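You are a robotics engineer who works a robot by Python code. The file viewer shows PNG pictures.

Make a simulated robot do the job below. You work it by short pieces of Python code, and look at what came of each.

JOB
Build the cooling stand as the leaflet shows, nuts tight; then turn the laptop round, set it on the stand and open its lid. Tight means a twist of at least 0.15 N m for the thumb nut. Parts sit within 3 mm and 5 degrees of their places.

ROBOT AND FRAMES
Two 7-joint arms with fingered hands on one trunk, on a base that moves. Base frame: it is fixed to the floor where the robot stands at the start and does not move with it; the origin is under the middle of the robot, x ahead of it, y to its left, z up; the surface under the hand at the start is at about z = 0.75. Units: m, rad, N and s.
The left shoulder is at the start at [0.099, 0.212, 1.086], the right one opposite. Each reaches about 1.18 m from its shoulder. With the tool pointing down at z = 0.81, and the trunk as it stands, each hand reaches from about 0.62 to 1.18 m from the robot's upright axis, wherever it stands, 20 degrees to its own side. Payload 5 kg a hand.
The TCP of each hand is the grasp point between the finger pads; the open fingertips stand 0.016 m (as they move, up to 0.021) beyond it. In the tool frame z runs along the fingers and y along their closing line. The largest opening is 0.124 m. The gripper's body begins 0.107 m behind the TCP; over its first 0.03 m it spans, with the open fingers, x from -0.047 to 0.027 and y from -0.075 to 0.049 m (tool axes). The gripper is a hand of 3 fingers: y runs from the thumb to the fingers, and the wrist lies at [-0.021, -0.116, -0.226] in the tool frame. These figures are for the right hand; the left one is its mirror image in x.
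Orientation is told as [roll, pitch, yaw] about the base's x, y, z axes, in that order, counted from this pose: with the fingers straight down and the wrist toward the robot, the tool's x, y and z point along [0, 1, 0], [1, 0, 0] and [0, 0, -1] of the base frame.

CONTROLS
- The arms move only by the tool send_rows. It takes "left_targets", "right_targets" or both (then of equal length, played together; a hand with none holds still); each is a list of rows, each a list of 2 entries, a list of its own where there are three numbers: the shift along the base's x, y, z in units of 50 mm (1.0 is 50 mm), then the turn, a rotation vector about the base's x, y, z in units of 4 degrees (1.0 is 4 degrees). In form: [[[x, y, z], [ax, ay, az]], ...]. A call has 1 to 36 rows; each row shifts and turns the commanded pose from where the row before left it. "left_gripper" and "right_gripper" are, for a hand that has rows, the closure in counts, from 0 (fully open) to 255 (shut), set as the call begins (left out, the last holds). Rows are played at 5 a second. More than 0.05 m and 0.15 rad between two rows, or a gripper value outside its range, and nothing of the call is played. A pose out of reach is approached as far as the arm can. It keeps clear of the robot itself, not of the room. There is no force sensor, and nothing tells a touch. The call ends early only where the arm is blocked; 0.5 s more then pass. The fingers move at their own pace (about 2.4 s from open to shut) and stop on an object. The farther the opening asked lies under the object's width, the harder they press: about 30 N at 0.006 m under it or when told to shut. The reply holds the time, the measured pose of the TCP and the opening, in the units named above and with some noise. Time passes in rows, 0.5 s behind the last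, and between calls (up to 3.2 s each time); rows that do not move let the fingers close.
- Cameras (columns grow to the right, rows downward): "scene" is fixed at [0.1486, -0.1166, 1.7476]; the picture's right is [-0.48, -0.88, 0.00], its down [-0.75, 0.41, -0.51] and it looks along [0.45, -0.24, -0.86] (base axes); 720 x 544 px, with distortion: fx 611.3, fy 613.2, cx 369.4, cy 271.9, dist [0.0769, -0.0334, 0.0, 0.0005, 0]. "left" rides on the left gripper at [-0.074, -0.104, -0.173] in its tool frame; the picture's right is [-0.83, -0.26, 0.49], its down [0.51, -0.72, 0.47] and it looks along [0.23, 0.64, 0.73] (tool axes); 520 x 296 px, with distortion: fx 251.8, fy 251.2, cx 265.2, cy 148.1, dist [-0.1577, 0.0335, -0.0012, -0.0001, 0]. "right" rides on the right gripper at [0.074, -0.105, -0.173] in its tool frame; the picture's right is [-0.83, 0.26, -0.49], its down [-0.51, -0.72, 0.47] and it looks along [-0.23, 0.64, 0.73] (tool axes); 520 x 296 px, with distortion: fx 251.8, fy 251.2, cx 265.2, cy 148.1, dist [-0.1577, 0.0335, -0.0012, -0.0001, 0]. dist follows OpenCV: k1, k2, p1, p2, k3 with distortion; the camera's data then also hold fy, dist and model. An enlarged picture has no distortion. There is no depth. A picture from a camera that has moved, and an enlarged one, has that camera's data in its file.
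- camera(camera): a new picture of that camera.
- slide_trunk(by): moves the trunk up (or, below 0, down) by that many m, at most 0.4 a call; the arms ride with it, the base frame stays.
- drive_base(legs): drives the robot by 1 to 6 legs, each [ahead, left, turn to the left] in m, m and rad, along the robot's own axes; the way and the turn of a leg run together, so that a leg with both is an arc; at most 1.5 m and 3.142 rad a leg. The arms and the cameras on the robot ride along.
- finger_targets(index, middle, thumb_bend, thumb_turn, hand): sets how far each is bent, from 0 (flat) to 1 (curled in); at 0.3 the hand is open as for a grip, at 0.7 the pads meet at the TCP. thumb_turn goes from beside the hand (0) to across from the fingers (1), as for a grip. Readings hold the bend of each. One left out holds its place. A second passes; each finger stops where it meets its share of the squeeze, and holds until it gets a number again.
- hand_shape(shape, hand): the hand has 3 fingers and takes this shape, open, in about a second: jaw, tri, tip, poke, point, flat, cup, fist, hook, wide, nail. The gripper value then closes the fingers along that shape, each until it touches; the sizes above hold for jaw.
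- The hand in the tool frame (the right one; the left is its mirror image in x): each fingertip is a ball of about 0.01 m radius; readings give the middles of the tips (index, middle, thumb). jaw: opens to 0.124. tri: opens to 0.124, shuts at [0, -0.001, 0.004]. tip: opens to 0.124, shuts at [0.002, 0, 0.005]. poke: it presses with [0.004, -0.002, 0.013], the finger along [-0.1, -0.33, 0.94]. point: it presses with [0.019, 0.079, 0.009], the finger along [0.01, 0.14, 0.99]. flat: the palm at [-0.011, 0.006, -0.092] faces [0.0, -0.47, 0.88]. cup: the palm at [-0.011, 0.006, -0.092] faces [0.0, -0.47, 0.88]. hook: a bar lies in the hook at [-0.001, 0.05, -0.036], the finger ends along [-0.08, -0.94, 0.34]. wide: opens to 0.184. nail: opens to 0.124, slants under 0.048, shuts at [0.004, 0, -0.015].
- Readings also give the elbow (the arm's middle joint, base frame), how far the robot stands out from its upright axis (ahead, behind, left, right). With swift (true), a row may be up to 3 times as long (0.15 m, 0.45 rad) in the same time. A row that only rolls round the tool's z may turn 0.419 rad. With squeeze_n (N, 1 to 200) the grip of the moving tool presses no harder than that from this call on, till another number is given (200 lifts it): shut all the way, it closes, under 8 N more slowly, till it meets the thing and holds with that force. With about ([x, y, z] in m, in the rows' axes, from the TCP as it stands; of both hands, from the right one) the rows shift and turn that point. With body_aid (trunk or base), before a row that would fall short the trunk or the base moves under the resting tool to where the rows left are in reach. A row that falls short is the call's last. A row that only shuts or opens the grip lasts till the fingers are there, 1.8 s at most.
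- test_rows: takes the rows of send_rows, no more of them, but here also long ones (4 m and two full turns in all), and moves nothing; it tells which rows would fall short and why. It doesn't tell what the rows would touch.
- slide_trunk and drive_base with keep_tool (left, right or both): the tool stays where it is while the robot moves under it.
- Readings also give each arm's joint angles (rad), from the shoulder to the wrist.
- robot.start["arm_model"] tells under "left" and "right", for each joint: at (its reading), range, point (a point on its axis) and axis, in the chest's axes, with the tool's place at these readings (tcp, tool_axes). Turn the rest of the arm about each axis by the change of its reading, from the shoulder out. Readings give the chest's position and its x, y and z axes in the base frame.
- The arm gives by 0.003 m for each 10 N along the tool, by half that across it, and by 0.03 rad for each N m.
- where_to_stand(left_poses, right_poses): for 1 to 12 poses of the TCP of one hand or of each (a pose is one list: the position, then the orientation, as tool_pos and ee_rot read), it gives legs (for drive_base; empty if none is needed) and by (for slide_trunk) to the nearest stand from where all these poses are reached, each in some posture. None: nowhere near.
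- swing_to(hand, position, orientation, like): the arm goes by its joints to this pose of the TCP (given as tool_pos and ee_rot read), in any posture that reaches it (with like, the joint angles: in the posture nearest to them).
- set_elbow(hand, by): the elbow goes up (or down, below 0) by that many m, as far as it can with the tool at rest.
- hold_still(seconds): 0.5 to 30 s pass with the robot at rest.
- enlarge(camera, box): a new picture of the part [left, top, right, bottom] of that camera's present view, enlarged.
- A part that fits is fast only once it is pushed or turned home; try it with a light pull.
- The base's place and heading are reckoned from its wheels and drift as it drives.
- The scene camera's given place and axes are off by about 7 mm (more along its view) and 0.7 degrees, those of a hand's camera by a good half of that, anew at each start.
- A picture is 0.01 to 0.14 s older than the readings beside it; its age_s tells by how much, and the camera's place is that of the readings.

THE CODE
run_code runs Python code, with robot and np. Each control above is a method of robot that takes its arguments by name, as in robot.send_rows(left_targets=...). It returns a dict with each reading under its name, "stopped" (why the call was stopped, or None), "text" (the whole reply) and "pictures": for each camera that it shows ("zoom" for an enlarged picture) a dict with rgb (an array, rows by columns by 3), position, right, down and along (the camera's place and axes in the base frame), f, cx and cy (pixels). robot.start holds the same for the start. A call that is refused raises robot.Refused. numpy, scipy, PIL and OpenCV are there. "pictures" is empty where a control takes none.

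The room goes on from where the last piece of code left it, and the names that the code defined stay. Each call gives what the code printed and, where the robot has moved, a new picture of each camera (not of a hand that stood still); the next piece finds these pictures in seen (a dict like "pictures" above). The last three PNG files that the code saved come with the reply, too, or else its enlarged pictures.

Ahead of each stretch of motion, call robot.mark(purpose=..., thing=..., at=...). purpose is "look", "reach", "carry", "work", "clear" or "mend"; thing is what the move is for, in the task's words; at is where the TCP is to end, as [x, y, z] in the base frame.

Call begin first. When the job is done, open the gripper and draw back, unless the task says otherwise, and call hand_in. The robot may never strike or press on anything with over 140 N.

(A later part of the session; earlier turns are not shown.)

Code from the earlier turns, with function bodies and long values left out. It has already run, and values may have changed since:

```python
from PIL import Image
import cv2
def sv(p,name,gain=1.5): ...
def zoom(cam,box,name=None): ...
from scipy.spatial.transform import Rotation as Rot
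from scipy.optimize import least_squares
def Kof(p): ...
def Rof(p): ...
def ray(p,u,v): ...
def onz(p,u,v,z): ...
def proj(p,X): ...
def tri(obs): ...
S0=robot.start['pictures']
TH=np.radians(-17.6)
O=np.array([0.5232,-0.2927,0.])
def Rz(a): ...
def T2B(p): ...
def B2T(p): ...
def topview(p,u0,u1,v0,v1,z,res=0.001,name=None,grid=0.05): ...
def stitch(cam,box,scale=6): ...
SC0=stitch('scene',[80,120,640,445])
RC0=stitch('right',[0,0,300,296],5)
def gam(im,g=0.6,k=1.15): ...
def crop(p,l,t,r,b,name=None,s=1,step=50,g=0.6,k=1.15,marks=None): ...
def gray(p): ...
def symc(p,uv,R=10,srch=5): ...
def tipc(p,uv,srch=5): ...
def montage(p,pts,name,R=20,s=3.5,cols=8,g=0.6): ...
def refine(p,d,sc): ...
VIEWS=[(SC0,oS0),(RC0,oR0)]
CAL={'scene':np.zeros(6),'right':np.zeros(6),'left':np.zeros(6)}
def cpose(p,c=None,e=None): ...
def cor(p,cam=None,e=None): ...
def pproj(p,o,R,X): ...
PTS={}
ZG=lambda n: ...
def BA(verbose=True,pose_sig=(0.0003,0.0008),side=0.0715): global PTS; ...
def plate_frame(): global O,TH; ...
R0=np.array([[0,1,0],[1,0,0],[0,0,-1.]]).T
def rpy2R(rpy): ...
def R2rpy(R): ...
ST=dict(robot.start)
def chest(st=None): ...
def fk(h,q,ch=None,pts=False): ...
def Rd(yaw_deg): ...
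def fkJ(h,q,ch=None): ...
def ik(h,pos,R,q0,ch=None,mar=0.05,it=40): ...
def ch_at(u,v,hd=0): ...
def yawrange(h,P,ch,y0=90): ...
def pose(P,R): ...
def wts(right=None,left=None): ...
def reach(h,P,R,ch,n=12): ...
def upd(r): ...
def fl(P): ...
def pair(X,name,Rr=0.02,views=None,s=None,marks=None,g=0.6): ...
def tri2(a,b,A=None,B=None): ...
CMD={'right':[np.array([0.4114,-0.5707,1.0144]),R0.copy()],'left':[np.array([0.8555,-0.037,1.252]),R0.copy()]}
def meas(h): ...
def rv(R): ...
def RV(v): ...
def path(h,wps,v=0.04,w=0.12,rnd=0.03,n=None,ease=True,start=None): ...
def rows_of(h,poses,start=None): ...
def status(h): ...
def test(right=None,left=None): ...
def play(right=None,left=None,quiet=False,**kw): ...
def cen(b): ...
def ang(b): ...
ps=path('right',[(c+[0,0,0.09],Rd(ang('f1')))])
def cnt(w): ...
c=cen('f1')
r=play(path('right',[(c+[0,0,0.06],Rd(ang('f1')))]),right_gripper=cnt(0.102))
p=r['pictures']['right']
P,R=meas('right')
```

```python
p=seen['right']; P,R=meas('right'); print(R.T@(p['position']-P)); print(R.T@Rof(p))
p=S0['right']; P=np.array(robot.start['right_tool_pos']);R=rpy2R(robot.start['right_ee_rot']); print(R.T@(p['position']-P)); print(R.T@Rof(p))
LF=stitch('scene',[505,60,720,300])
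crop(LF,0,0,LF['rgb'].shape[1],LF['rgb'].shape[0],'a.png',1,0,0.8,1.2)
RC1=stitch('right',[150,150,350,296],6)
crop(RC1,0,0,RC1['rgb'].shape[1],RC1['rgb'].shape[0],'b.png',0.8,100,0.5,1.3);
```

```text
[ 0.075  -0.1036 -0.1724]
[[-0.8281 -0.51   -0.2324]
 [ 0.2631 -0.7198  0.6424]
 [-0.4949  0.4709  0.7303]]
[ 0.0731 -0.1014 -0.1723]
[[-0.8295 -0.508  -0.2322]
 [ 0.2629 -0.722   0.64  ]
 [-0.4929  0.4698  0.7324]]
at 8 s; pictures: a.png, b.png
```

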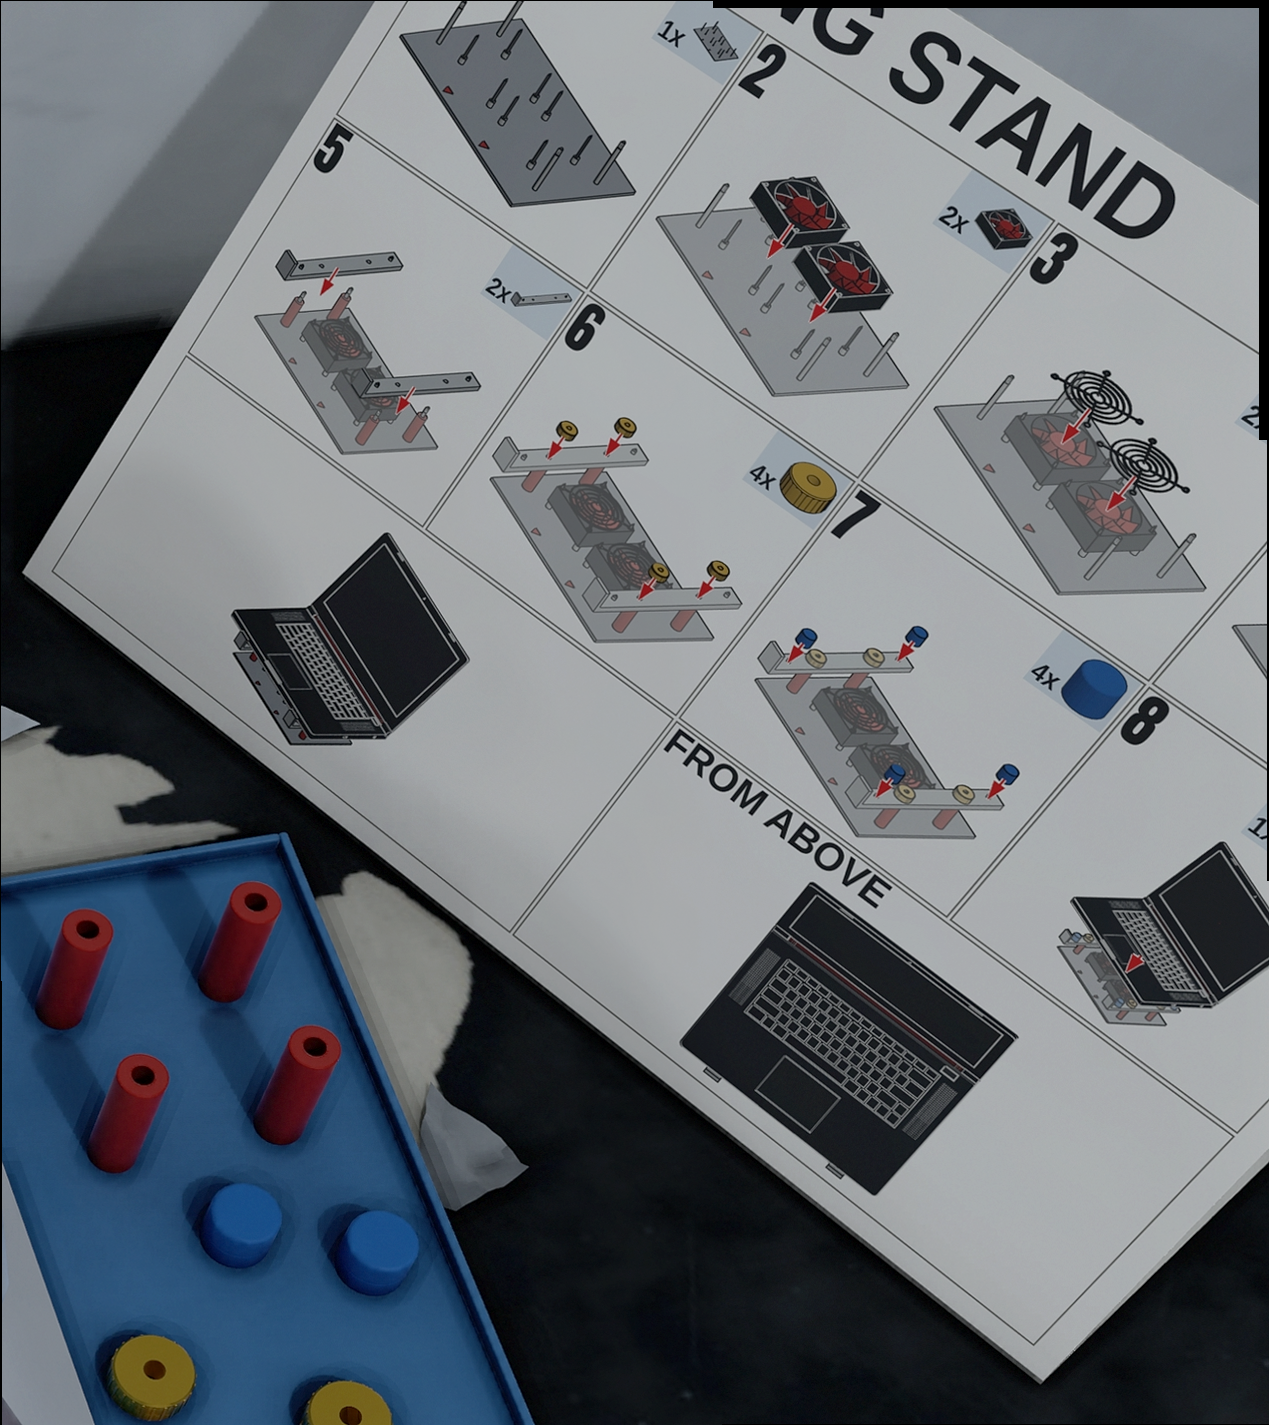

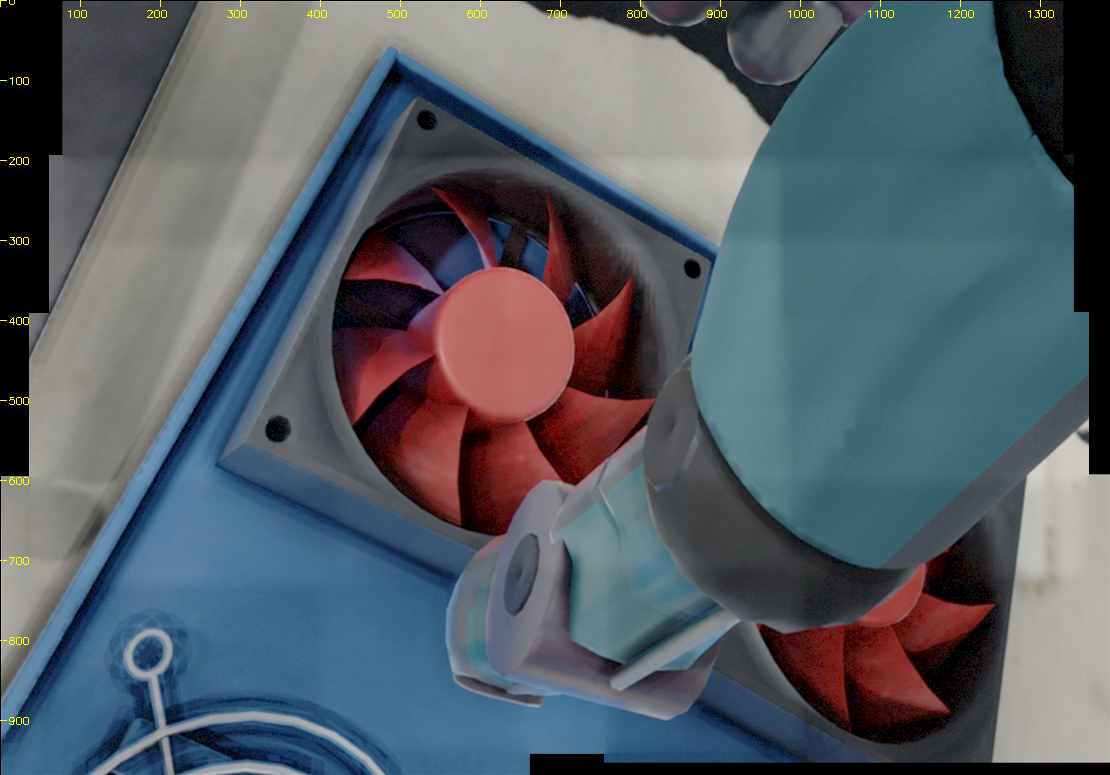

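```python
print(RC1['position'],seen['right']['position'])
for i in range(3):
    r=upd(robot.hold_still(seconds=0.5)); p=robot.camera(camera='right')['pictures']['right']
    P,R=meas('right'); Pk,Rk=fk('right',ST['right_joint angles'])
    print(P,ST['right_ee_rot'],'fk',Pk,R2rpy(Rk),'cam',p['position'],p['along'],p['right'],p['age_s'],ST['right_joint angles'],ST['chest position'])
o=refine(RC1,dict(f1BL=(427,120),f1BR=(692,268),f1FL=(278,429),g1BL=(149,652)),0.8)
for n,Rr in dict(f1BL=17,f1BR=17,f1FL=20,g1BL=34).items(): o[n]=symc(RC1,np.array(dict(f1BL=(427,120),f1BR=(692,268),f1FL=(278,429),g1BL=(149,652))[n])/0.8,Rr,3)
montage(RC1,o,'a.png',40,2)
for n in o: print(n,o[n],proj(cor(RC1),PTS[n]))
oR1=o
```

```text
[ 0.6947 -0.3144  1.0097] [ 0.6947 -0.3144  1.0097]
[ 0.7735 -0.4139  0.8368] [-0.001, 0.001, -0.269] fk [ 0.7738 -0.4142  0.837 ] [-0.0017  0.0014 -0.2704] cam [ 0.6931 -0.3156  1.0098] [ 0.5534 -0.3952 -0.7331] [ 0.033  -0.8692  0.4935] 0.036 [0.648, 0.482, -0.12, 1.55, 0.286, -1.274, 0.37] [0.0159, 0.0003, 1.3468]
[ 0.7733 -0.4139  0.8368] [-0.001, 0.001, -0.269] fk [ 0.7737 -0.4137  0.837 ] [ 0.0001  0.002  -0.2698] cam [ 0.693  -0.3156  1.0099] [ 0.5535 -0.3951 -0.7331] [ 0.0329 -0.8693  0.4933] 0.047 [0.648, 0.482, -0.12, 1.55, 0.288, -1.274, 0.37] [0.0158, 0.0003, 1.3468]
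[ 0.7733 -0.414   0.8369] [-0.001, 0.001, -0.269] fk [ 0.7736 -0.4137  0.8371] [ 0.0001  0.002  -0.2698] cam [ 0.693  -0.3156  1.0099] [ 0.5535 -0.395  -0.7331] [ 0.0329 -0.8693  0.4932] 0.025 [0.648, 0.482, -0.12, 1.55, 0.288, -1.274, 0.37] [0.0157, 0.0003, 1.3468]
f1BL [533.   149.75] [548.7336 155.2953]
f1BR [864.75 335.75] [877.2201 340.3994]
f1FL [346.5 536. ] [365.663  539.2404]
g1BL [185.25 816.5 ] [205.2192 818.156 ]
at 9 s; pictures: scene, a.png
```

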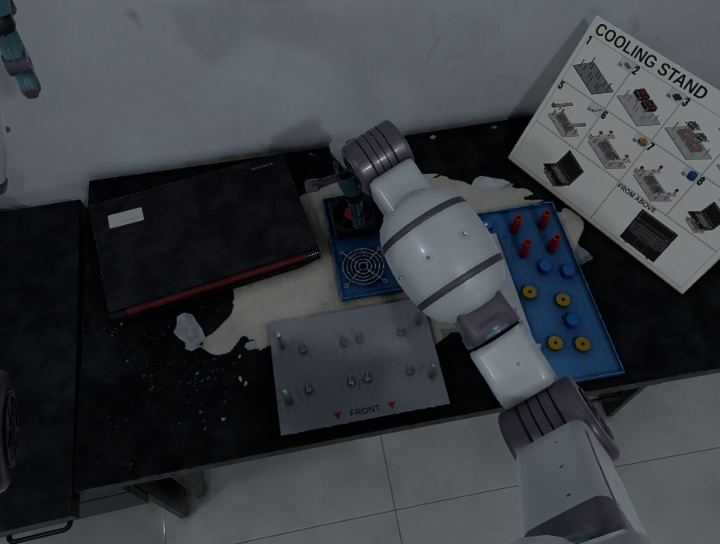

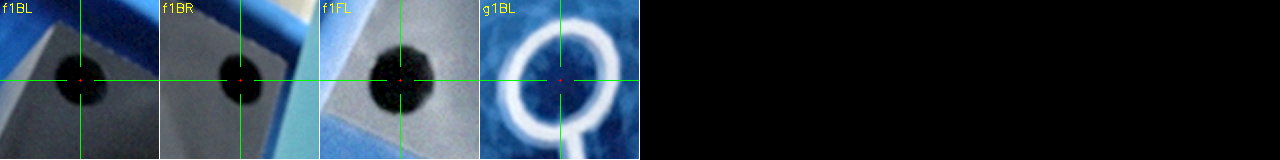

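```python
def snap(h,box,scale=6):
    p=stitch(h,box,scale); 
    if h!='scene': p['tool']=meas(h); p['q']=list(ST[h+'_joint angles'])
    return p
def auto(p,names,rad,srch=None,P=None):
    """find symmetric features near their predicted places; rad in m"""
    q=cor(p); o={}
    for n in names:
        X=(P or PTS)[n]; uv=proj(q,X); sc=q['f']/((X-q['position'])@q['along']); Rr=int(round(rad[n[0]]*sc))
        g=gray(p); H,W=g.shape
        if not (Rr<uv[0]<W-Rr and Rr<uv[1]<H-Rr): continue
        o[n]=uv
    return o
RC1=snap('right',[150,150,350,296],6)
o={n:symc(RC1,oR1[n],Rr,14) for n,Rr in dict(f1BL=17,f1BR=17,f1FL=20,g1BL=34).items()}
montage(RC1,o,'a.png',40,2)
for n in o: print(n,o[n],proj(cor(RC1),PTS[n]))
```

```text
f1BL [533.5  150.25] [542.9595 146.3792]
f1BR [865.25 335.75] [871.3273 331.2201]
f1FL [348.   535.75] [359.6981 527.5892]
g1BL [186.75 816.25] [199.6544 805.3198]
at 9 s; pictures: a.png
```

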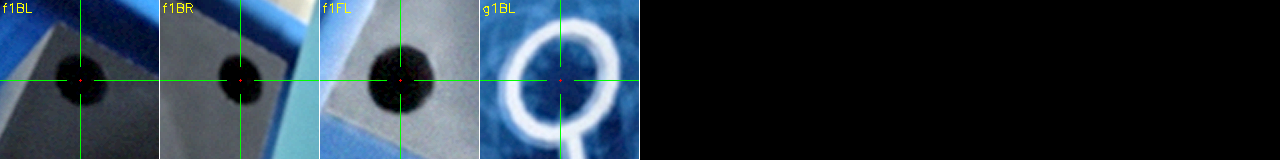

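```python
import inspect
RC0['sig']=(0.0015,0.003)
VIEWS.append((RC1,o))
def BA(verbose=True,pose_sig=(0.0004,0.001),side=0.0715):
    global PTS
    names=sorted({n for p,o in VIEWS for n in o}); grp=sorted({ZG(n) for n in names})
    z0={'g':0.76,'f':0.78,'r':0.765,'n':0.765,'s':0.8,'p':0.79,'t':0.81}
    X0=[]
    for n in names:
        if n in PTS: X0.append(PTS[n])
        else:
            p,o=[(p,o) for p,o in VIEWS if n in o][0]; X0.append(onz(cor(p),*o[n],z0.get(n[0],0.76)))
    X0=np.array(X0); gi=np.array([grp.index(ZG(n)) for n in names]); ix={n:i for i,n in enumerate(names)}
    cams=['scene','right','left']; nv=len(VIEWS)
    x0=np.r_[np.concatenate([CAL[c] for c in cams]),np.zeros(6*nv),X0[:,:2].ravel(),[X0[gi==k,2].mean() for k in range(len(grp))]]
    def un(x):
        C=x[:18].reshape(3,6);E=x[18:18+6*nv].reshape(nv,6);xy=x[18+6*nv:18+6*nv+2*len(names)].reshape(-1,2);zz=x[18+6*nv+2*len(names):]
        return C,E,np.c_[xy,zz[gi]]
    prs=np.array([(ix[b+a],ix[b+c]) for b in ['g1','g2','p1','p2','f1','f2'] for a,c in (('FL','FR'),('FR','BR'),('BR','BL'),('BL','FL'))])
    def f(x,split=False):
        C,E,X=un(x);r=[];rv_=[]
        for k,(p,o) in enumerate(VIEWS):
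            oo,R=cpose(p,C[cams.index(p['cam'])],E[k]); ids=[ix[n] for n in o]
            d=pproj(p,oo,R,X[ids])-np.array(list(o.values())); rv_.append(d); r.append(d.ravel()/0.6)
            sg=(1e-6,1e-6) if p['cam']=='scene' else p.get('sig',pose_sig)
            r.append(E[k]/np.repeat(sg,3))
        r.append(C[0]/[.005,.005,.009,.01,.01,.01]); r.append(C[1]/np.repeat([.003,.006],3)); r.append(C[2]/np.repeat([.003,.006],3))
        r.append((np.linalg.norm(X[prs[:,0]]-X[prs[:,1]],axis=1)-side)/0.0003)
        return rv_ if split else np.concatenate(r)
    s=least_squares(f,x0,x_scale=0.001,loss='soft_l1',f_scale=2.)
    C,E,X=un(s.x)
    for k,c in enumerate(cams): CAL[c]=C[k].copy()
    for k,(p,o) in enumerate(VIEWS): p['e']=E[k].copy()
    PTS.update({n:X[i] for n,i in ix.items()})
    cov=np.linalg.inv(s.jac.T@s.jac); sd=np.sqrt(np.diag(cov))
    if verbose:
        print('cal',C[:2],'\nsd',sd[:12].reshape(2,6))
        for k,d in enumerate(f(s.x,True)):
            nn=list(VIEWS[k][1]); e=np.linalg.norm(d,axis=1); print(k,VIEWS[k][0]['cam'],'rms %.2f'%np.sqrt((e**2).mean()),'worst',nn[e.argmax()],'%.1f'%e.max(),E[k])
        print('z',{g:float(round(X[gi==k,2][0],4)) for k,g in enumerate(grp)},'sd xy',sd[18+6*nv:18+6*nv+2].round(4),'sd z',sd[-1].round(4))
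    plate_frame(); print('plate',O,np.degrees(TH))
BA()
print(cen('f1'),ang('f1'),CMD['right'][0])
q=cor(RC1); P,R=meas('right')
crop(q,0,0,1380,960,'a.png',0.8,100,0.5,1.3,marks=proj(q,[P+R@np.array(t) for t in ST['right_fingertips']]));
```

```text
cal [[-0.0002 -0.0015  0.006  -0.0197 -0.0034 -0.0004]
 [-0.0008 -0.0001 -0.0008  0.0027 -0.0013 -0.0014]] 
sd [[0.0034 0.0029 0.0031 0.0019 0.0026 0.003 ]
 [0.0026 0.0025 0.0028 0.003  0.0031 0.0031]]
0 scene rms 0.20 worst p2BL 0.4 [-0. -0.  0. -0. -0. -0.]
1 right rms 0.25 worst f2BL 0.6 [-0.0003  0.0002 -0.0007  0.0005 -0.0006 -0.0014]
2 right rms 0.10 worst f1BL 0.2 [ 0.     -0.      0.      0.      0.      0.0001]
z {'f': 0.7781, 'g': 0.7612, 'n': 0.7624, 'p': 0.7983, 'r': 0.7678, 's': 0.7981, 't': 0.8191} sd xy [0.0027 0.0027] sd z 0.0029
plate [ 0.5064 -0.2795  0.    ] -17.541706015478823
[ 0.7717 -0.4121  0.7781] 1.9788349858301486 [ 0.7722 -0.4144  0.8376]
at 9 s; pictures: a.png
```

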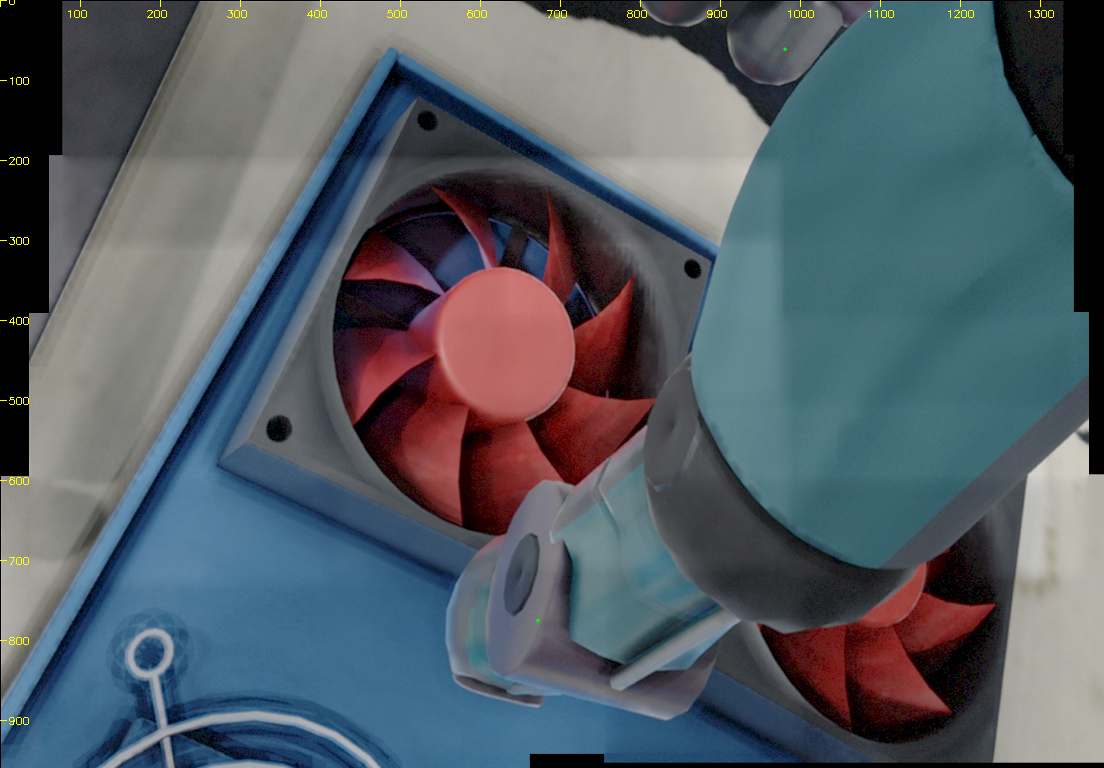

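```python
def sync(h):
    P,R=meas(h); CMD[h]=[P,R]
def hold(ps,n): return ps+[ps[-1]]*n
def grip(h,w=None,n=1,**kw):
    kw[h+'_gripper']=255 if w is None else cnt(w); kw[h]=[tuple(CMD[h])]*n
    r=play(**kw); print('tips',ST[h+'_fingertips'],'bend',ST[h+'_bend']); return r
sync('right')
c=cen('f1'); Rg=Rd(ang('f1')); G=c+Rg@[0,0.001,0.0025]
play(path('right',[(G,Rg)],v=0.025))
grip('right',squeeze_n=15)
zoom('right',[170,150,350,296],'a.png');
```

```text
right t 10.3 T [ 0.2939 -0.0459  0.7759] err mm [-0.1  0.5  0.3] mrad [-1.   1.  -7.4] w 0.1018 q [0.616, 0.452, -0.133, 1.463, 0.25, -1.162, 0.377] chest [0.0158, 0.0004, 1.3469]
right t 12.2 T [ 0.2939 -0.046   0.776 ] err mm [-0.   0.4  0.4] mrad [-1.   1.  -7.4] w 0.0764 q [0.616, 0.452, -0.133, 1.464, 0.25, -1.162, 0.377] chest [0.0158, 0.0003, 1.3468]
tips [[0.0076, 0.05, 0.0052], [-0.0151, 0.0508, 0.0044], [-0.0002, -0.0437, 0.0034]] bend [0.44, 0.43, 0.47, 1.0]
at 12 s; pictures: scene, right, a.png
```

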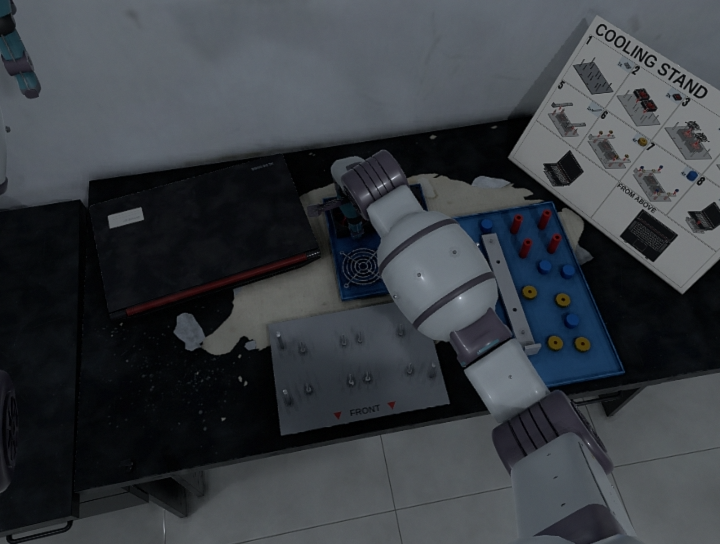

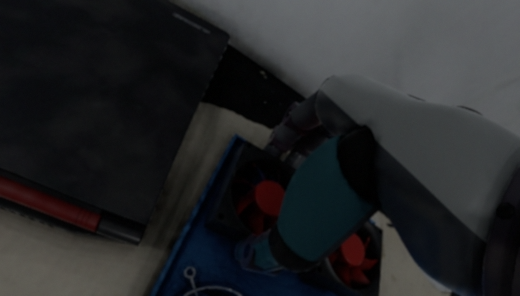

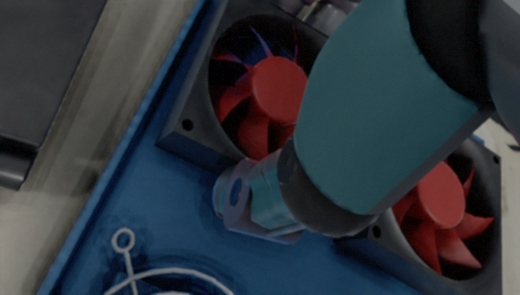

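```python
def darkc(p,uv,rpx,srch=15,sign=1):
    """centre of a dark (or bright) blob of radius rpx near uv"""
    g=gray(p); m=int(srch+3*rpx); x0,y0=int(uv[0])-m,int(uv[1])-m
    a=cv2.getRectSubPix(g,(2*m+1,2*m+1),(float(int(uv[0])),float(int(uv[1])))); a=np.log(a+4)
    d=sign*(cv2.GaussianBlur(a,(0,0),rpx*0.55)-cv2.GaussianBlur(a,(0,0),rpx*1.1)); w=d[m-srch:m+srch+1,m-srch:m+srch+1]
    j,i=np.unravel_index(w.argmin(),w.shape); return np.array([int(uv[0])-srch+i,int(uv[1])-srch+j],float)
RAD={'f':0.0023,'g':0.0036,'r':0.0037,'n':0.003,'s':0.0035,'p':0.0007,'t':0.0022}
def find(p,X,kind,srch=15):
    q=cor(p); uv=proj(q,X); sc=q['f']/((X-q['position'])@q['along']); r=RAD[kind]*sc
    if kind in 'frns': return symc(p,darkc(p,uv,r,srch),int(r*1.3),2)
    if kind=='g': return symc(p,uv,int(r*1.25),srch)
    if kind=='p': return symc(p,darkc(p,uv,r,srch,-1),int(r*1.4),1)
    return uv
A=snap('right',[170,135,395,296],6)
o={n:find(A,PTS[n],n[0],30 if n[:2]=='f1' else 12) for n in ['f1BL','f1FL','f2FL','f2BR','g1BL']}
montage(A,o,'b.png',40,2)
for n in o: print(n,o[n]-proj(cor(A),PTS[n]),B2T(onz(cor(A),*o[n],PTS[n][2]))-B2T(PTS[n]))
crop(A,0,0,A['rgb'].shape[1],A['rgb'].shape[0],'a.png',0.8,100,0.5,1.3,marks=list(o.values()));
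```

```text
f1BL [ 13.4893 -20.8852] [ 0.0048 -0.0005  0.    ]
f1FL [ 26.2985 -31.2177] [ 0.0048 -0.0013  0.    ]
f2FL [ 6.7249 -3.6962] [ 0.0009 -0.001   0.    ]
f2BR [ 4.6386 -1.4085] [ 0.0008 -0.0011  0.    ]
g1BL [ 7.75 -6.25] [ 0.0008 -0.0005  0.    ]
at 12 s; pictures: b.png, a.png
```

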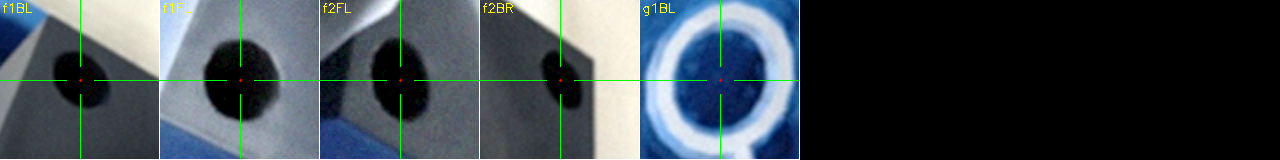

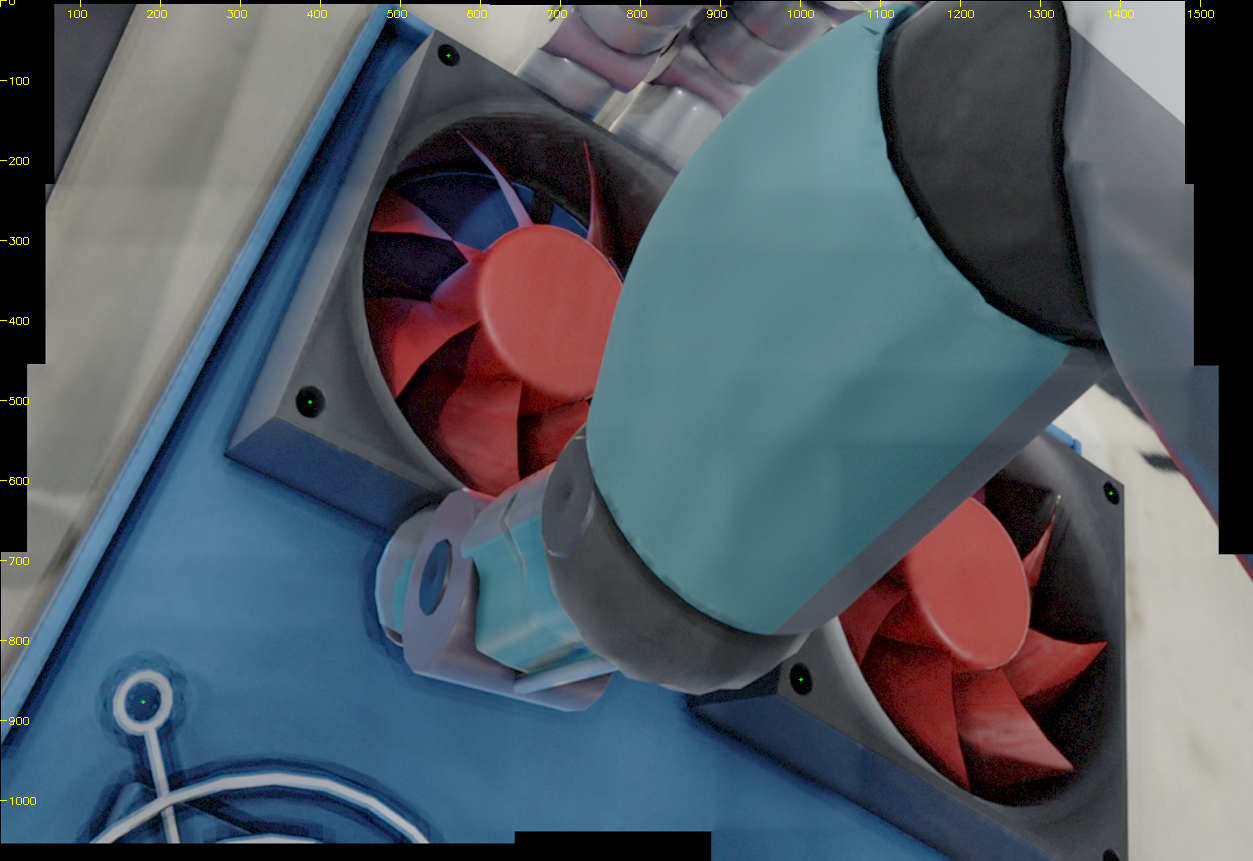

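```python
def locate(p,o,sig=(0.0008,0.003),P=None,verbose=True):
    P=P or PTS; X=np.array([P[n] for n in o]); uv=np.array(list(o.values()))
    def f(e):
        oo,R=cpose(p,None,e); return np.r_[((pproj(p,oo,R,X)-uv)/0.8).ravel(),e/np.repeat(sig,3)]
    s=least_squares(f,np.zeros(6),x_scale=0.001); p['e']=s.x
    if verbose: print('view e',s.x,'res px',dict(zip(o,(np.linalg.norm(s.fun[:-6].reshape(-1,2),axis=1)*0.8).round(1).tolist())))
def camT(p):
    q=cor(p); return q['position'],Rof(q)
def objfit(obs,model,T0,sig=(0.01,0.01,0.0005,0.01,0.01,0.1),verbose=True):
    """obs: [(picture,{name:uv})]; T0=(pos,R) prior in the world"""
    def T(e): return T0[0]+e[:3],RV(e[3:])@T0[1]
    def f(e):
        t,R=T(e); r=[]
        for p,o in obs:
            oo,Rc=camT(p); r.append(((pproj(p,oo,Rc,np.array([t+R@np.array(model[n]) for n in o]))-np.array(list(o.values())))/0.8).ravel())
        return np.r_[np.concatenate(r),e/np.array(sig)]
    s=least_squares(f,np.zeros(6),x_scale=0.001); t,R=T(s.x)
    if verbose: print('obj T',B2T(t),'rot deg',np.degrees(rv(Rz(TH).T@R)).round(2),'res px',(np.linalg.norm(s.fun[:-6].reshape(-1,2),axis=1)*0.8).round(1))
    return t,R
def inv(T): return -T[1].T@T[0],T[1].T
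def mul(A,B): return A[0]+A[1]@B[0],A[1]@B[1]
a=0.03575; SQ=dict(FL=(-a,a,0),FR=(-a,-a,0),BL=(a,a,0),BR=(a,-a,0))
oo={n:o[n] for n in ['f2FL','f2BR','g1BL']}
locate(A,oo); A['sig']=(0.0008,0.003); RC1['sig']=(0.0008,0.003); VIEWS.append((A,oo))
Tf=objfit([(A,dict(BL=o['f1BL'],FL=o['f1FL']))],SQ,(cen('f1'),Rz(TH+np.radians(2))),(0.01,0.01,0.0003,0.003,0.003,0.1))
INCAM=mul(inv(camT(A)),Tf); oA=o; A1=A
def target(h,Tnow,Twant):
    """commanded pose that brings the held thing from Tnow to Twant"""
    return mul(mul(Twant,inv(Tnow)),tuple(CMD[h]))
want=(T2B([0,.05,PTS['p1BL'][2]+0.025+0.006]),Rz(TH))
Pt,Rt=target('right',Tf,want)
robot.mark(purpose='carry',thing='fan',at=fl(Pt-[0,0,0.039]))
P0=CMD['right'][0]
play(hold(path('right',[(P0+[0,0,0.07],CMD['right'][1]),(Pt+[0,0,0.025],Rt),(Pt,Rt)]),3))
```

```text
view e [-0.0008  0.0006 -0.0001  0.0004 -0.0007 -0.0015] res px {'f2FL': 0.6, 'f2BR': 0.5, 'g1BL': 0.2}
obj T [ 0.2971 -0.0467  0.7779] rot deg [-0.03  0.08  2.68] res px [0.4 0.3]
right t 15.3 T [-0.0021  0.0502  0.8265] err mm [ 1.1 -0.2 -0.5] mrad [-2.5  0.4  1.4] w 0.0757 q [0.164, 0.379, -0.223, 2.238, -0.051, -1.522, 0.675] chest [0.0155, 0.0004, 1.3471]
at 15 s; pictures: scene, right
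```

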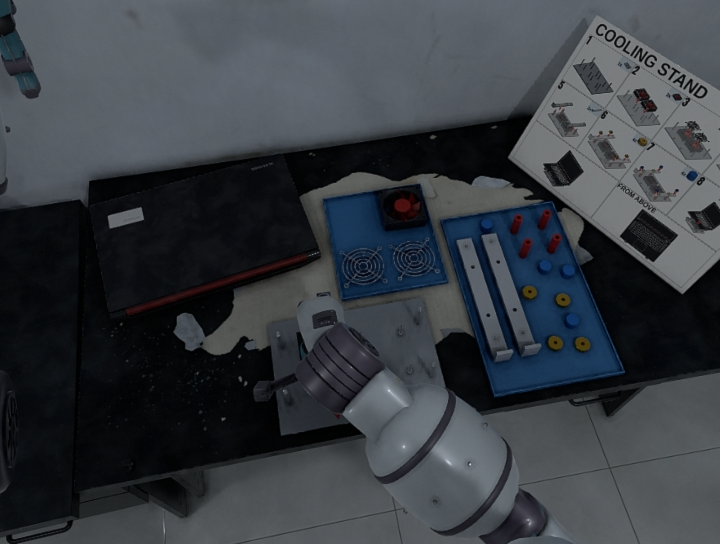

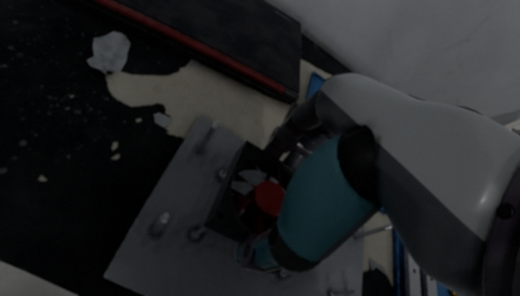

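```python
A=snap('right',[135,105,400,296],6)
Tp=mul(camT(A),INCAM)
vis=['p1FL','p1BL','p2FL','p2FR','p2BR','tFL','tBL','tBR','tFR']
crop(A,0,0,A['rgb'].shape[1],A['rgb'].shape[0],'a.png',0.75,100,0.5,1.3,marks=proj(cor(A),[PTS[n] for n in vis]+[Tp[0]+Tp[1]@SQ[k] for k in ('FL','BL')]));
```

```text
at 15 s; pictures: a.png
```

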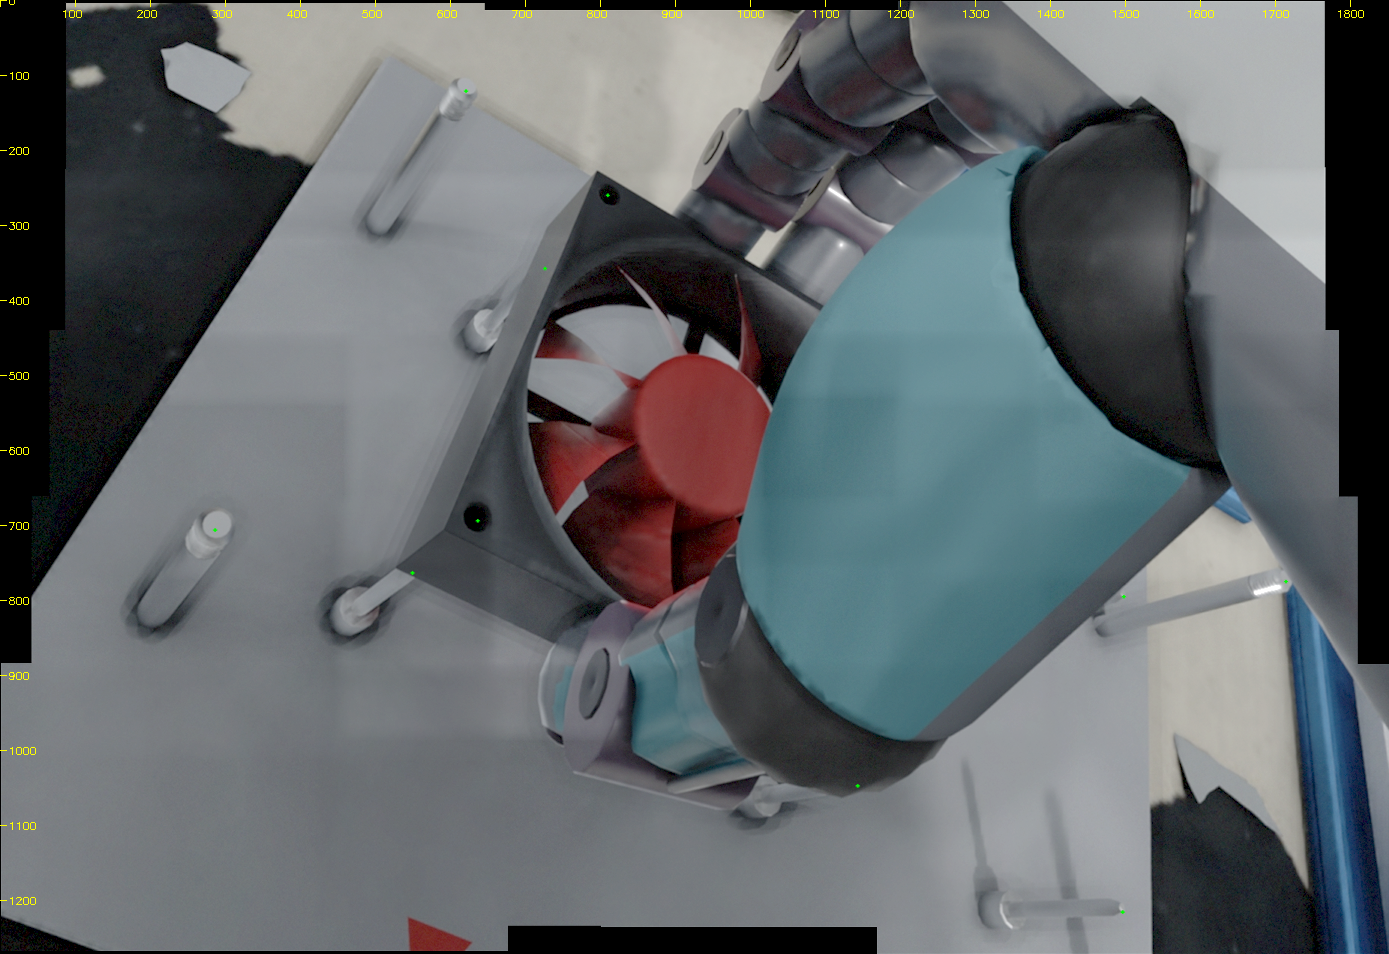

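```python
def edgefit(p,X,r,n_hat=(0,0,1),srch=10,arc=None,sign=0,scales=(1,),verbose=False):
    """image shift that lays a circle (centre X, radius r) on the picture's edges; returns the centre's pixel"""
    q=cor(p); g=cv2.GaussianBlur(gray(p),(0,0),0.8) if 'gs' not in p else p['gs']; p['gs']=g
    th=np.radians(np.arange(0,360,4) if arc is None else arc); c0=proj(q,X); best=None
    from scipy.ndimage import map_coordinates as mc
    for s in scales:
        C=proj(q,X+s*r*np.c_[np.cos(th),np.sin(th),0*th]@Rz(TH).T); C2=proj(q,X+s*r*np.c_[np.cos(th+.01),np.sin(th+.01),0*th]@Rz(TH).T)
        t=C2-C; N=np.c_[t[:,1],-t[:,0]]; N/=np.linalg.norm(N,axis=1)[:,None]; N*=np.sign(((C-c0)*N).sum(1))[:,None]
        d=np.zeros(2)
        for st,k in ((1,srch),(0.25,4)):
            D=d+st*np.stack(np.meshgrid(np.arange(-k,k+1),np.arange(-k,k+1)),-1).reshape(-1,2)
            Pp=C[None]+D[:,None]; a=mc(g,[(Pp+N*1.2)[...,1],(Pp+N*1.2)[...,0]],order=1,mode='nearest')-mc(g,[(Pp-N*1.2)[...,1],(Pp-N*1.2)[...,0]],order=1,mode='nearest')
            sc=(np.sqrt(np.abs(a)) if sign==0 else sign*np.sign(a)*np.sqrt(np.abs(a))).mean(1); d=D[sc.argmax()]
        if best is None or sc.max()>best[0]: best=(sc.max(),d,s)
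    if verbose: print('edgefit',best[0].round(2),best[1],'r',round(best[2]*r,5))
    return c0+best[1]
o={n:edgefit(A,PTS[n],0.0022,scales=(0.9,0.95,1,1.05,1.1),verbose=True) for n in ['tFL','tBL','tBR']}
o.update({n:find(A,PTS[n],'p',8) for n in ['p2FR','p2BR']})
of={k:find(A,Tp[0]+Tp[1]@SQ[k],'f',8) for k in ('FL','BL')}
montage(A,{**o,**of},'a.png',30,3.5,4)
for n in o: print(n,o[n]-proj(cor(A),PTS[n]))
for k in of: print(k,of[k]-proj(cor(A),Tp[0]+Tp[1]@SQ[k]))
```

```text
edgefit 3.84 [ 2.75 -7.5 ] r 0.00198
edgefit 2.74 [ 1.   -6.75] r 0.00198
edgefit 3.19 [-11.     5.25] r 0.00198
tFL [ 2.75 -7.5 ]
tBL [ 1.   -6.75]
tBR [-11.     5.25]
p2FR [-0.3251 -4.9399]
p2BR [-0.8648 -4.1131]
FL [-1.1761 -4.8997]
BL [ 0.2235 -1.7743]
at 15 s; pictures: a.png
```

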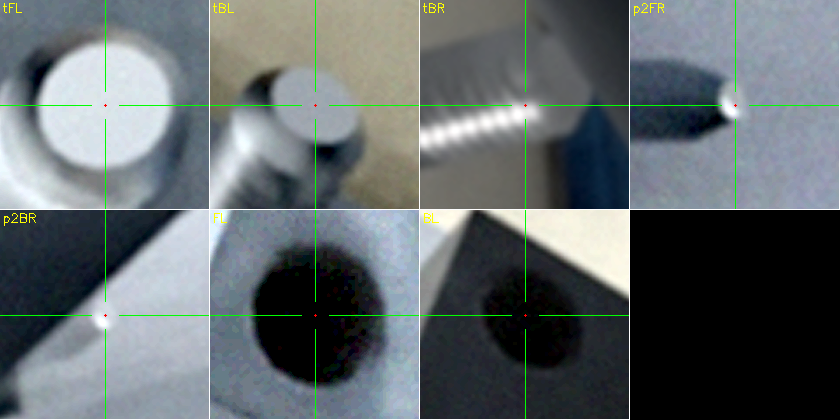

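```python
RAD['t']=0.002
o.pop('tBR'); locate(A,o); VIEWS.append((A,dict(o))); A['sig']=(0.0008,0.003)
Tp=mul(camT(A),INCAM); print('prior',B2T(Tp[0]),np.degrees(rv(Rz(TH).T@Tp[1])))
Tf=objfit([(A,of)],SQ,Tp,(0.001,0.001,0.0004,0.005,0.005,0.01))
def circ(c,r,n=40): t=np.linspace(0,2*np.pi,n); return np.array(c)+r*np.c_[np.cos(t),np.sin(t),0*t]
def box(x,y,z0,z1):
    s=np.array([[x[0],y[0]],[x[1],y[0]],[x[1],y[1]],[x[0],y[1]],[x[0],y[0]]]); L=[np.c_[s,np.full(5,z)] for z in (z0,z1)]
    return L+[np.array([[*a,z0],[*a,z1]]) for a in s[:4]]
def wire(p,items,name=None,s=1,region=None,g=0.5,k=1.3,pad=40):
    q=cor(p); LL=[(proj(q,T[0]+np.array(L)@T[1].T),col) for T,Ls,col in items for L in Ls]
    if region is None:
        al=np.vstack([a for a,_ in LL]); region=[*(al.min(0)-pad),*(al.max(0)+pad)]
    l,t,r,b=[int(round(a)) for a in region]; im=crop(q,l,t,r,b,None,s,100,g,k)
    for a,col in LL: cv2.polylines(im,[np.round((np.atleast_2d(a)-[l,t])*s*16).astype(np.int32)],False,col,1,cv2.LINE_AA,4)
    if name: Image.fromarray(im).save(name)
    return im
FANW=box((-.04,.04),(-.04,.04),-.025,0)+[circ(SQ[k],.00225) for k in SQ]+[circ((0,0,-.001),.015)]
PL=lambda:(O,Rz(TH))
def pinw(b): return [np.array([B2T(PTS[b+k]),B2T(PTS[b+k])-[0,0,.033]]) for k in SQ]
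wire(A,[(Tf,FANW,(0,255,0)),(PL(),pinw('p1'),(255,255,0))],'a.png',1.3);
```

```text
view e [-0.0007  0.0006  0.0001 -0.0009  0.0019 -0.0015] res px {'tFL': 0.7, 'tBL': 0.9, 'p2FR': 0.4, 'p2BR': 0.4}
prior [0.0006 0.0501 0.8292] [-0.0369  0.0674  0.4318]
obj T [0.0009 0.0503 0.8292] rot deg [-0.06  0.15  0.18] res px [0.1 0.2]
at 15 s; pictures: a.png
```

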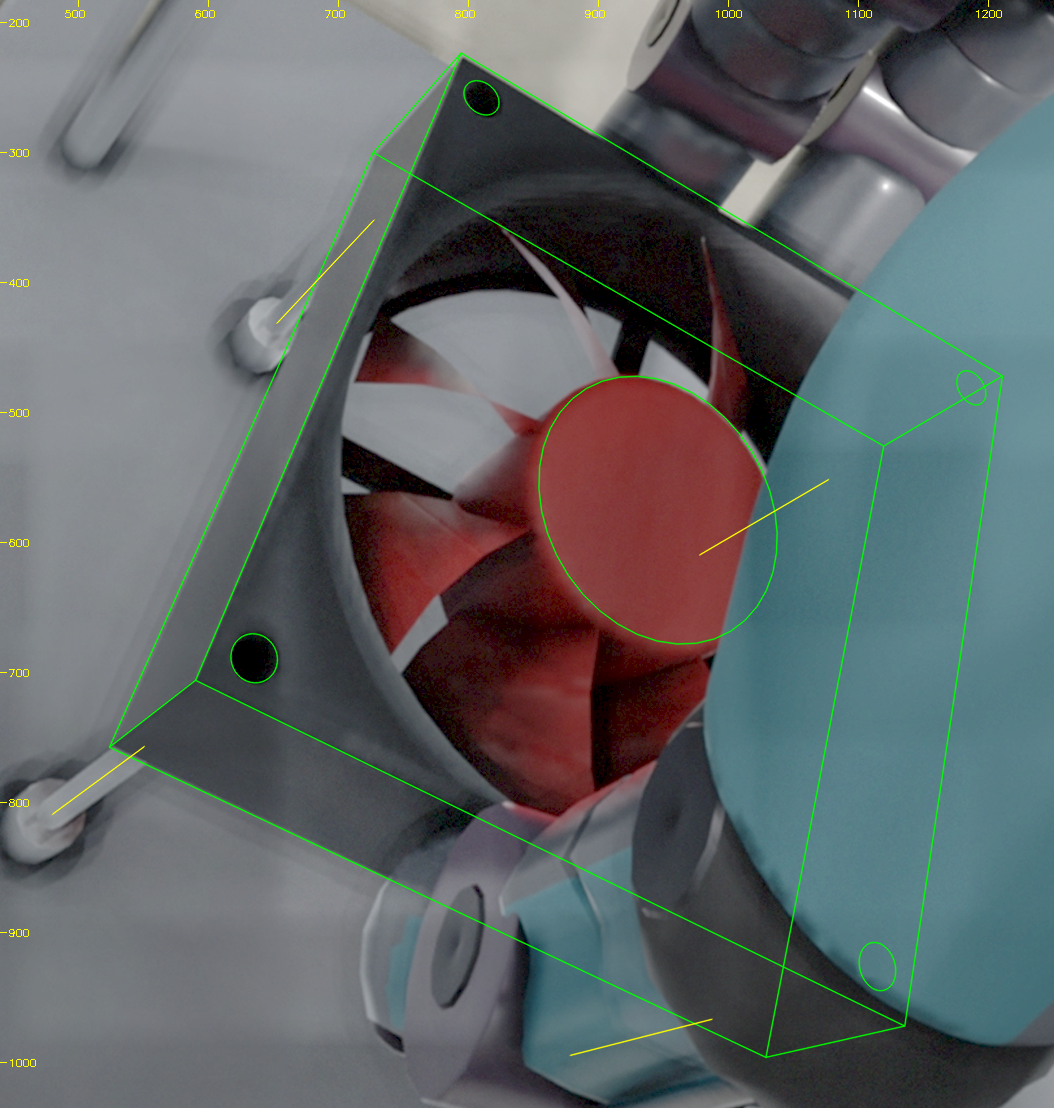

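```python
INCAM=mul(inv(camT(A)),Tf)
zp=PTS['p1BL'][2]
W=lambda z,v=.05:(T2B([0,v,z]),Rz(TH))
play(hold(path('right',[target('right',Tf,W(zp+.025+.003)),target('right',Tf,W(zp+.025-.008))],v=0.005,rnd=0.001),2))
def fancheck(Tprior_cam,stat,name='a.png',box_=[135,105,400,296],b='p1'):
    A=snap('right',box_,6)
    o={n:(edgefit(A,PTS[n],RAD['t']) if n[0]=='t' else find(A,PTS[n],n[0],10)) for n in stat}
    locate(A,o); Tp=mul(camT(A),Tprior_cam)
    of={k:find(A,Tp[0]+Tp[1]@SQ[k],'f',12) for k in ('FL','BL')}
    print({k:(of[k]-proj(cor(A),Tp[0]+Tp[1]@SQ[k])).round(1) for k in of})
    Tf=objfit([(A,of)],SQ,Tp,(0.001,0.001,0.0004,0.005,0.005,0.01))
    montage(A,{**o,**of},'b.png',30,2.5,8)
    wire(A,[(Tf,FANW,(0,255,0)),(PL(),pinw(b),(255,255,0))],name,1.0)
    return A,o,Tf
A,o,Tf=fancheck(INCAM,['tFL','tBL','p2FR'])
```

```text
right t 16.8 T [-0.003   0.0498  0.8134] err mm [ 1.  -0.4  0.3] mrad [-4.6  3.2 -6.4] w 0.0756 q [0.148, 0.372, -0.227, 2.217, -0.068, -1.492, 0.686] chest [0.0158, 0.0002, 1.3471]
view e [-0.0008 -0.0003 -0.0005 -0.0035 -0.0009 -0.0015] res px {'tFL': 0.3, 'tBL': 0.6, 'p2FR': 0.3}
{'FL': array([-3.7, -5.4]), 'BL': array([-0.1, -0.8])}
obj T [0.0001 0.0504 0.8149] rot deg [-0.08  0.36 -0.79] res px [0.2 0.3]
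at 17 s; pictures: scene, right, b.png, a.png
```

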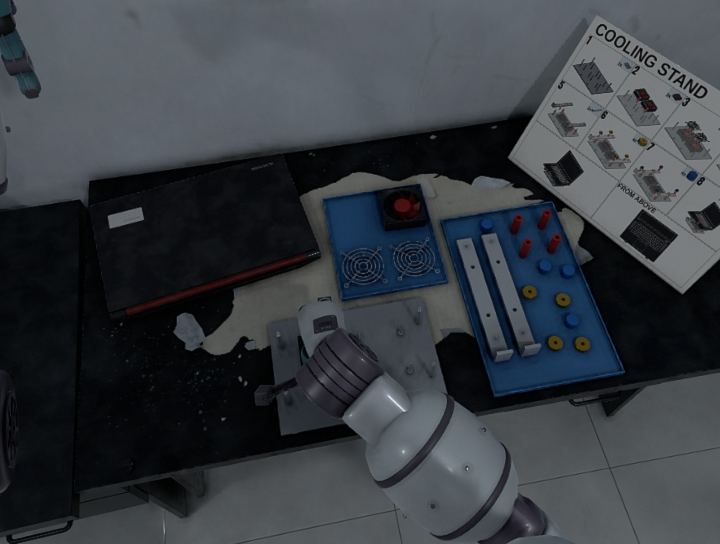

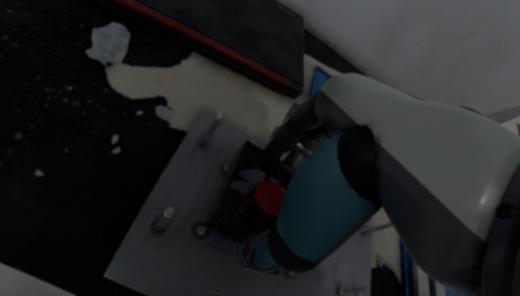

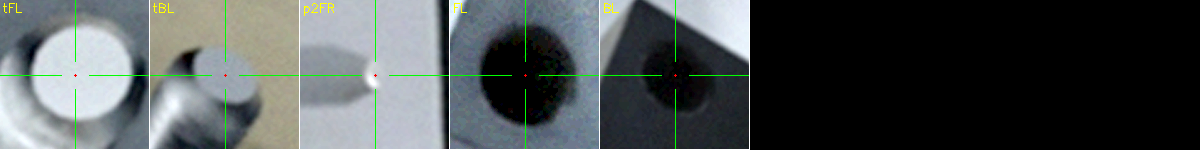

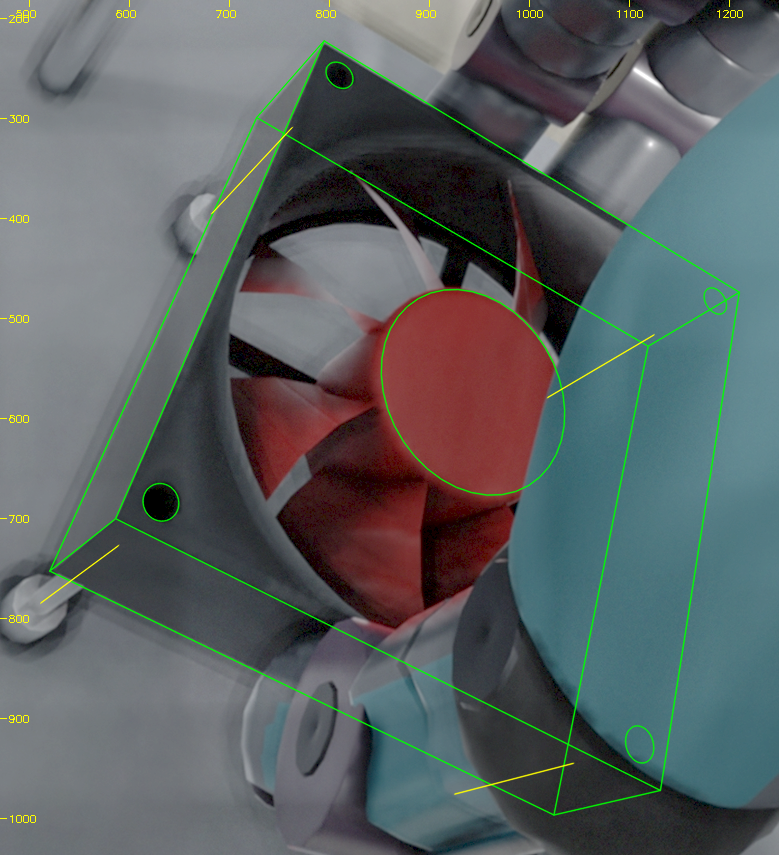

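```python
INCAM=mul(inv(camT(A)),Tf)
Pt,Rt=target('right',Tf,(T2B([0,.05,zp-.033+.025]),Rz(TH-np.radians(0.2))))
play(hold(path('right',[(Pt,Rt)],v=0.008),1))
A,o,Tf=fancheck(INCAM,['tFL','tBL','p2FR'])
```

```text
right t 18.4 T [-0.0036  0.0504  0.7889] err mm [0.6 0.7 0.3] mrad [ 2.  -0.7 -3.6] w 0.0757 q [0.12, 0.374, -0.232, 2.18, -0.079, -1.417, 0.693] chest [0.0157, 0.0003, 1.3471]
view e [-0.0031  0.0023  0.0019  0.0072  0.0154  0.0038] res px {'tFL': 5.7, 'tBL': 8.1, 'p2FR': 3.4}
{'FL': array([-14.8, -13. ]), 'BL': array([ -9.8, -14. ])}
obj T [0.001  0.0522 0.791 ] rot deg [ 0.14 -1.65 -0.4 ] res px [0.5 0.8]
at 18 s; pictures: scene, right, b.png, a.png
```

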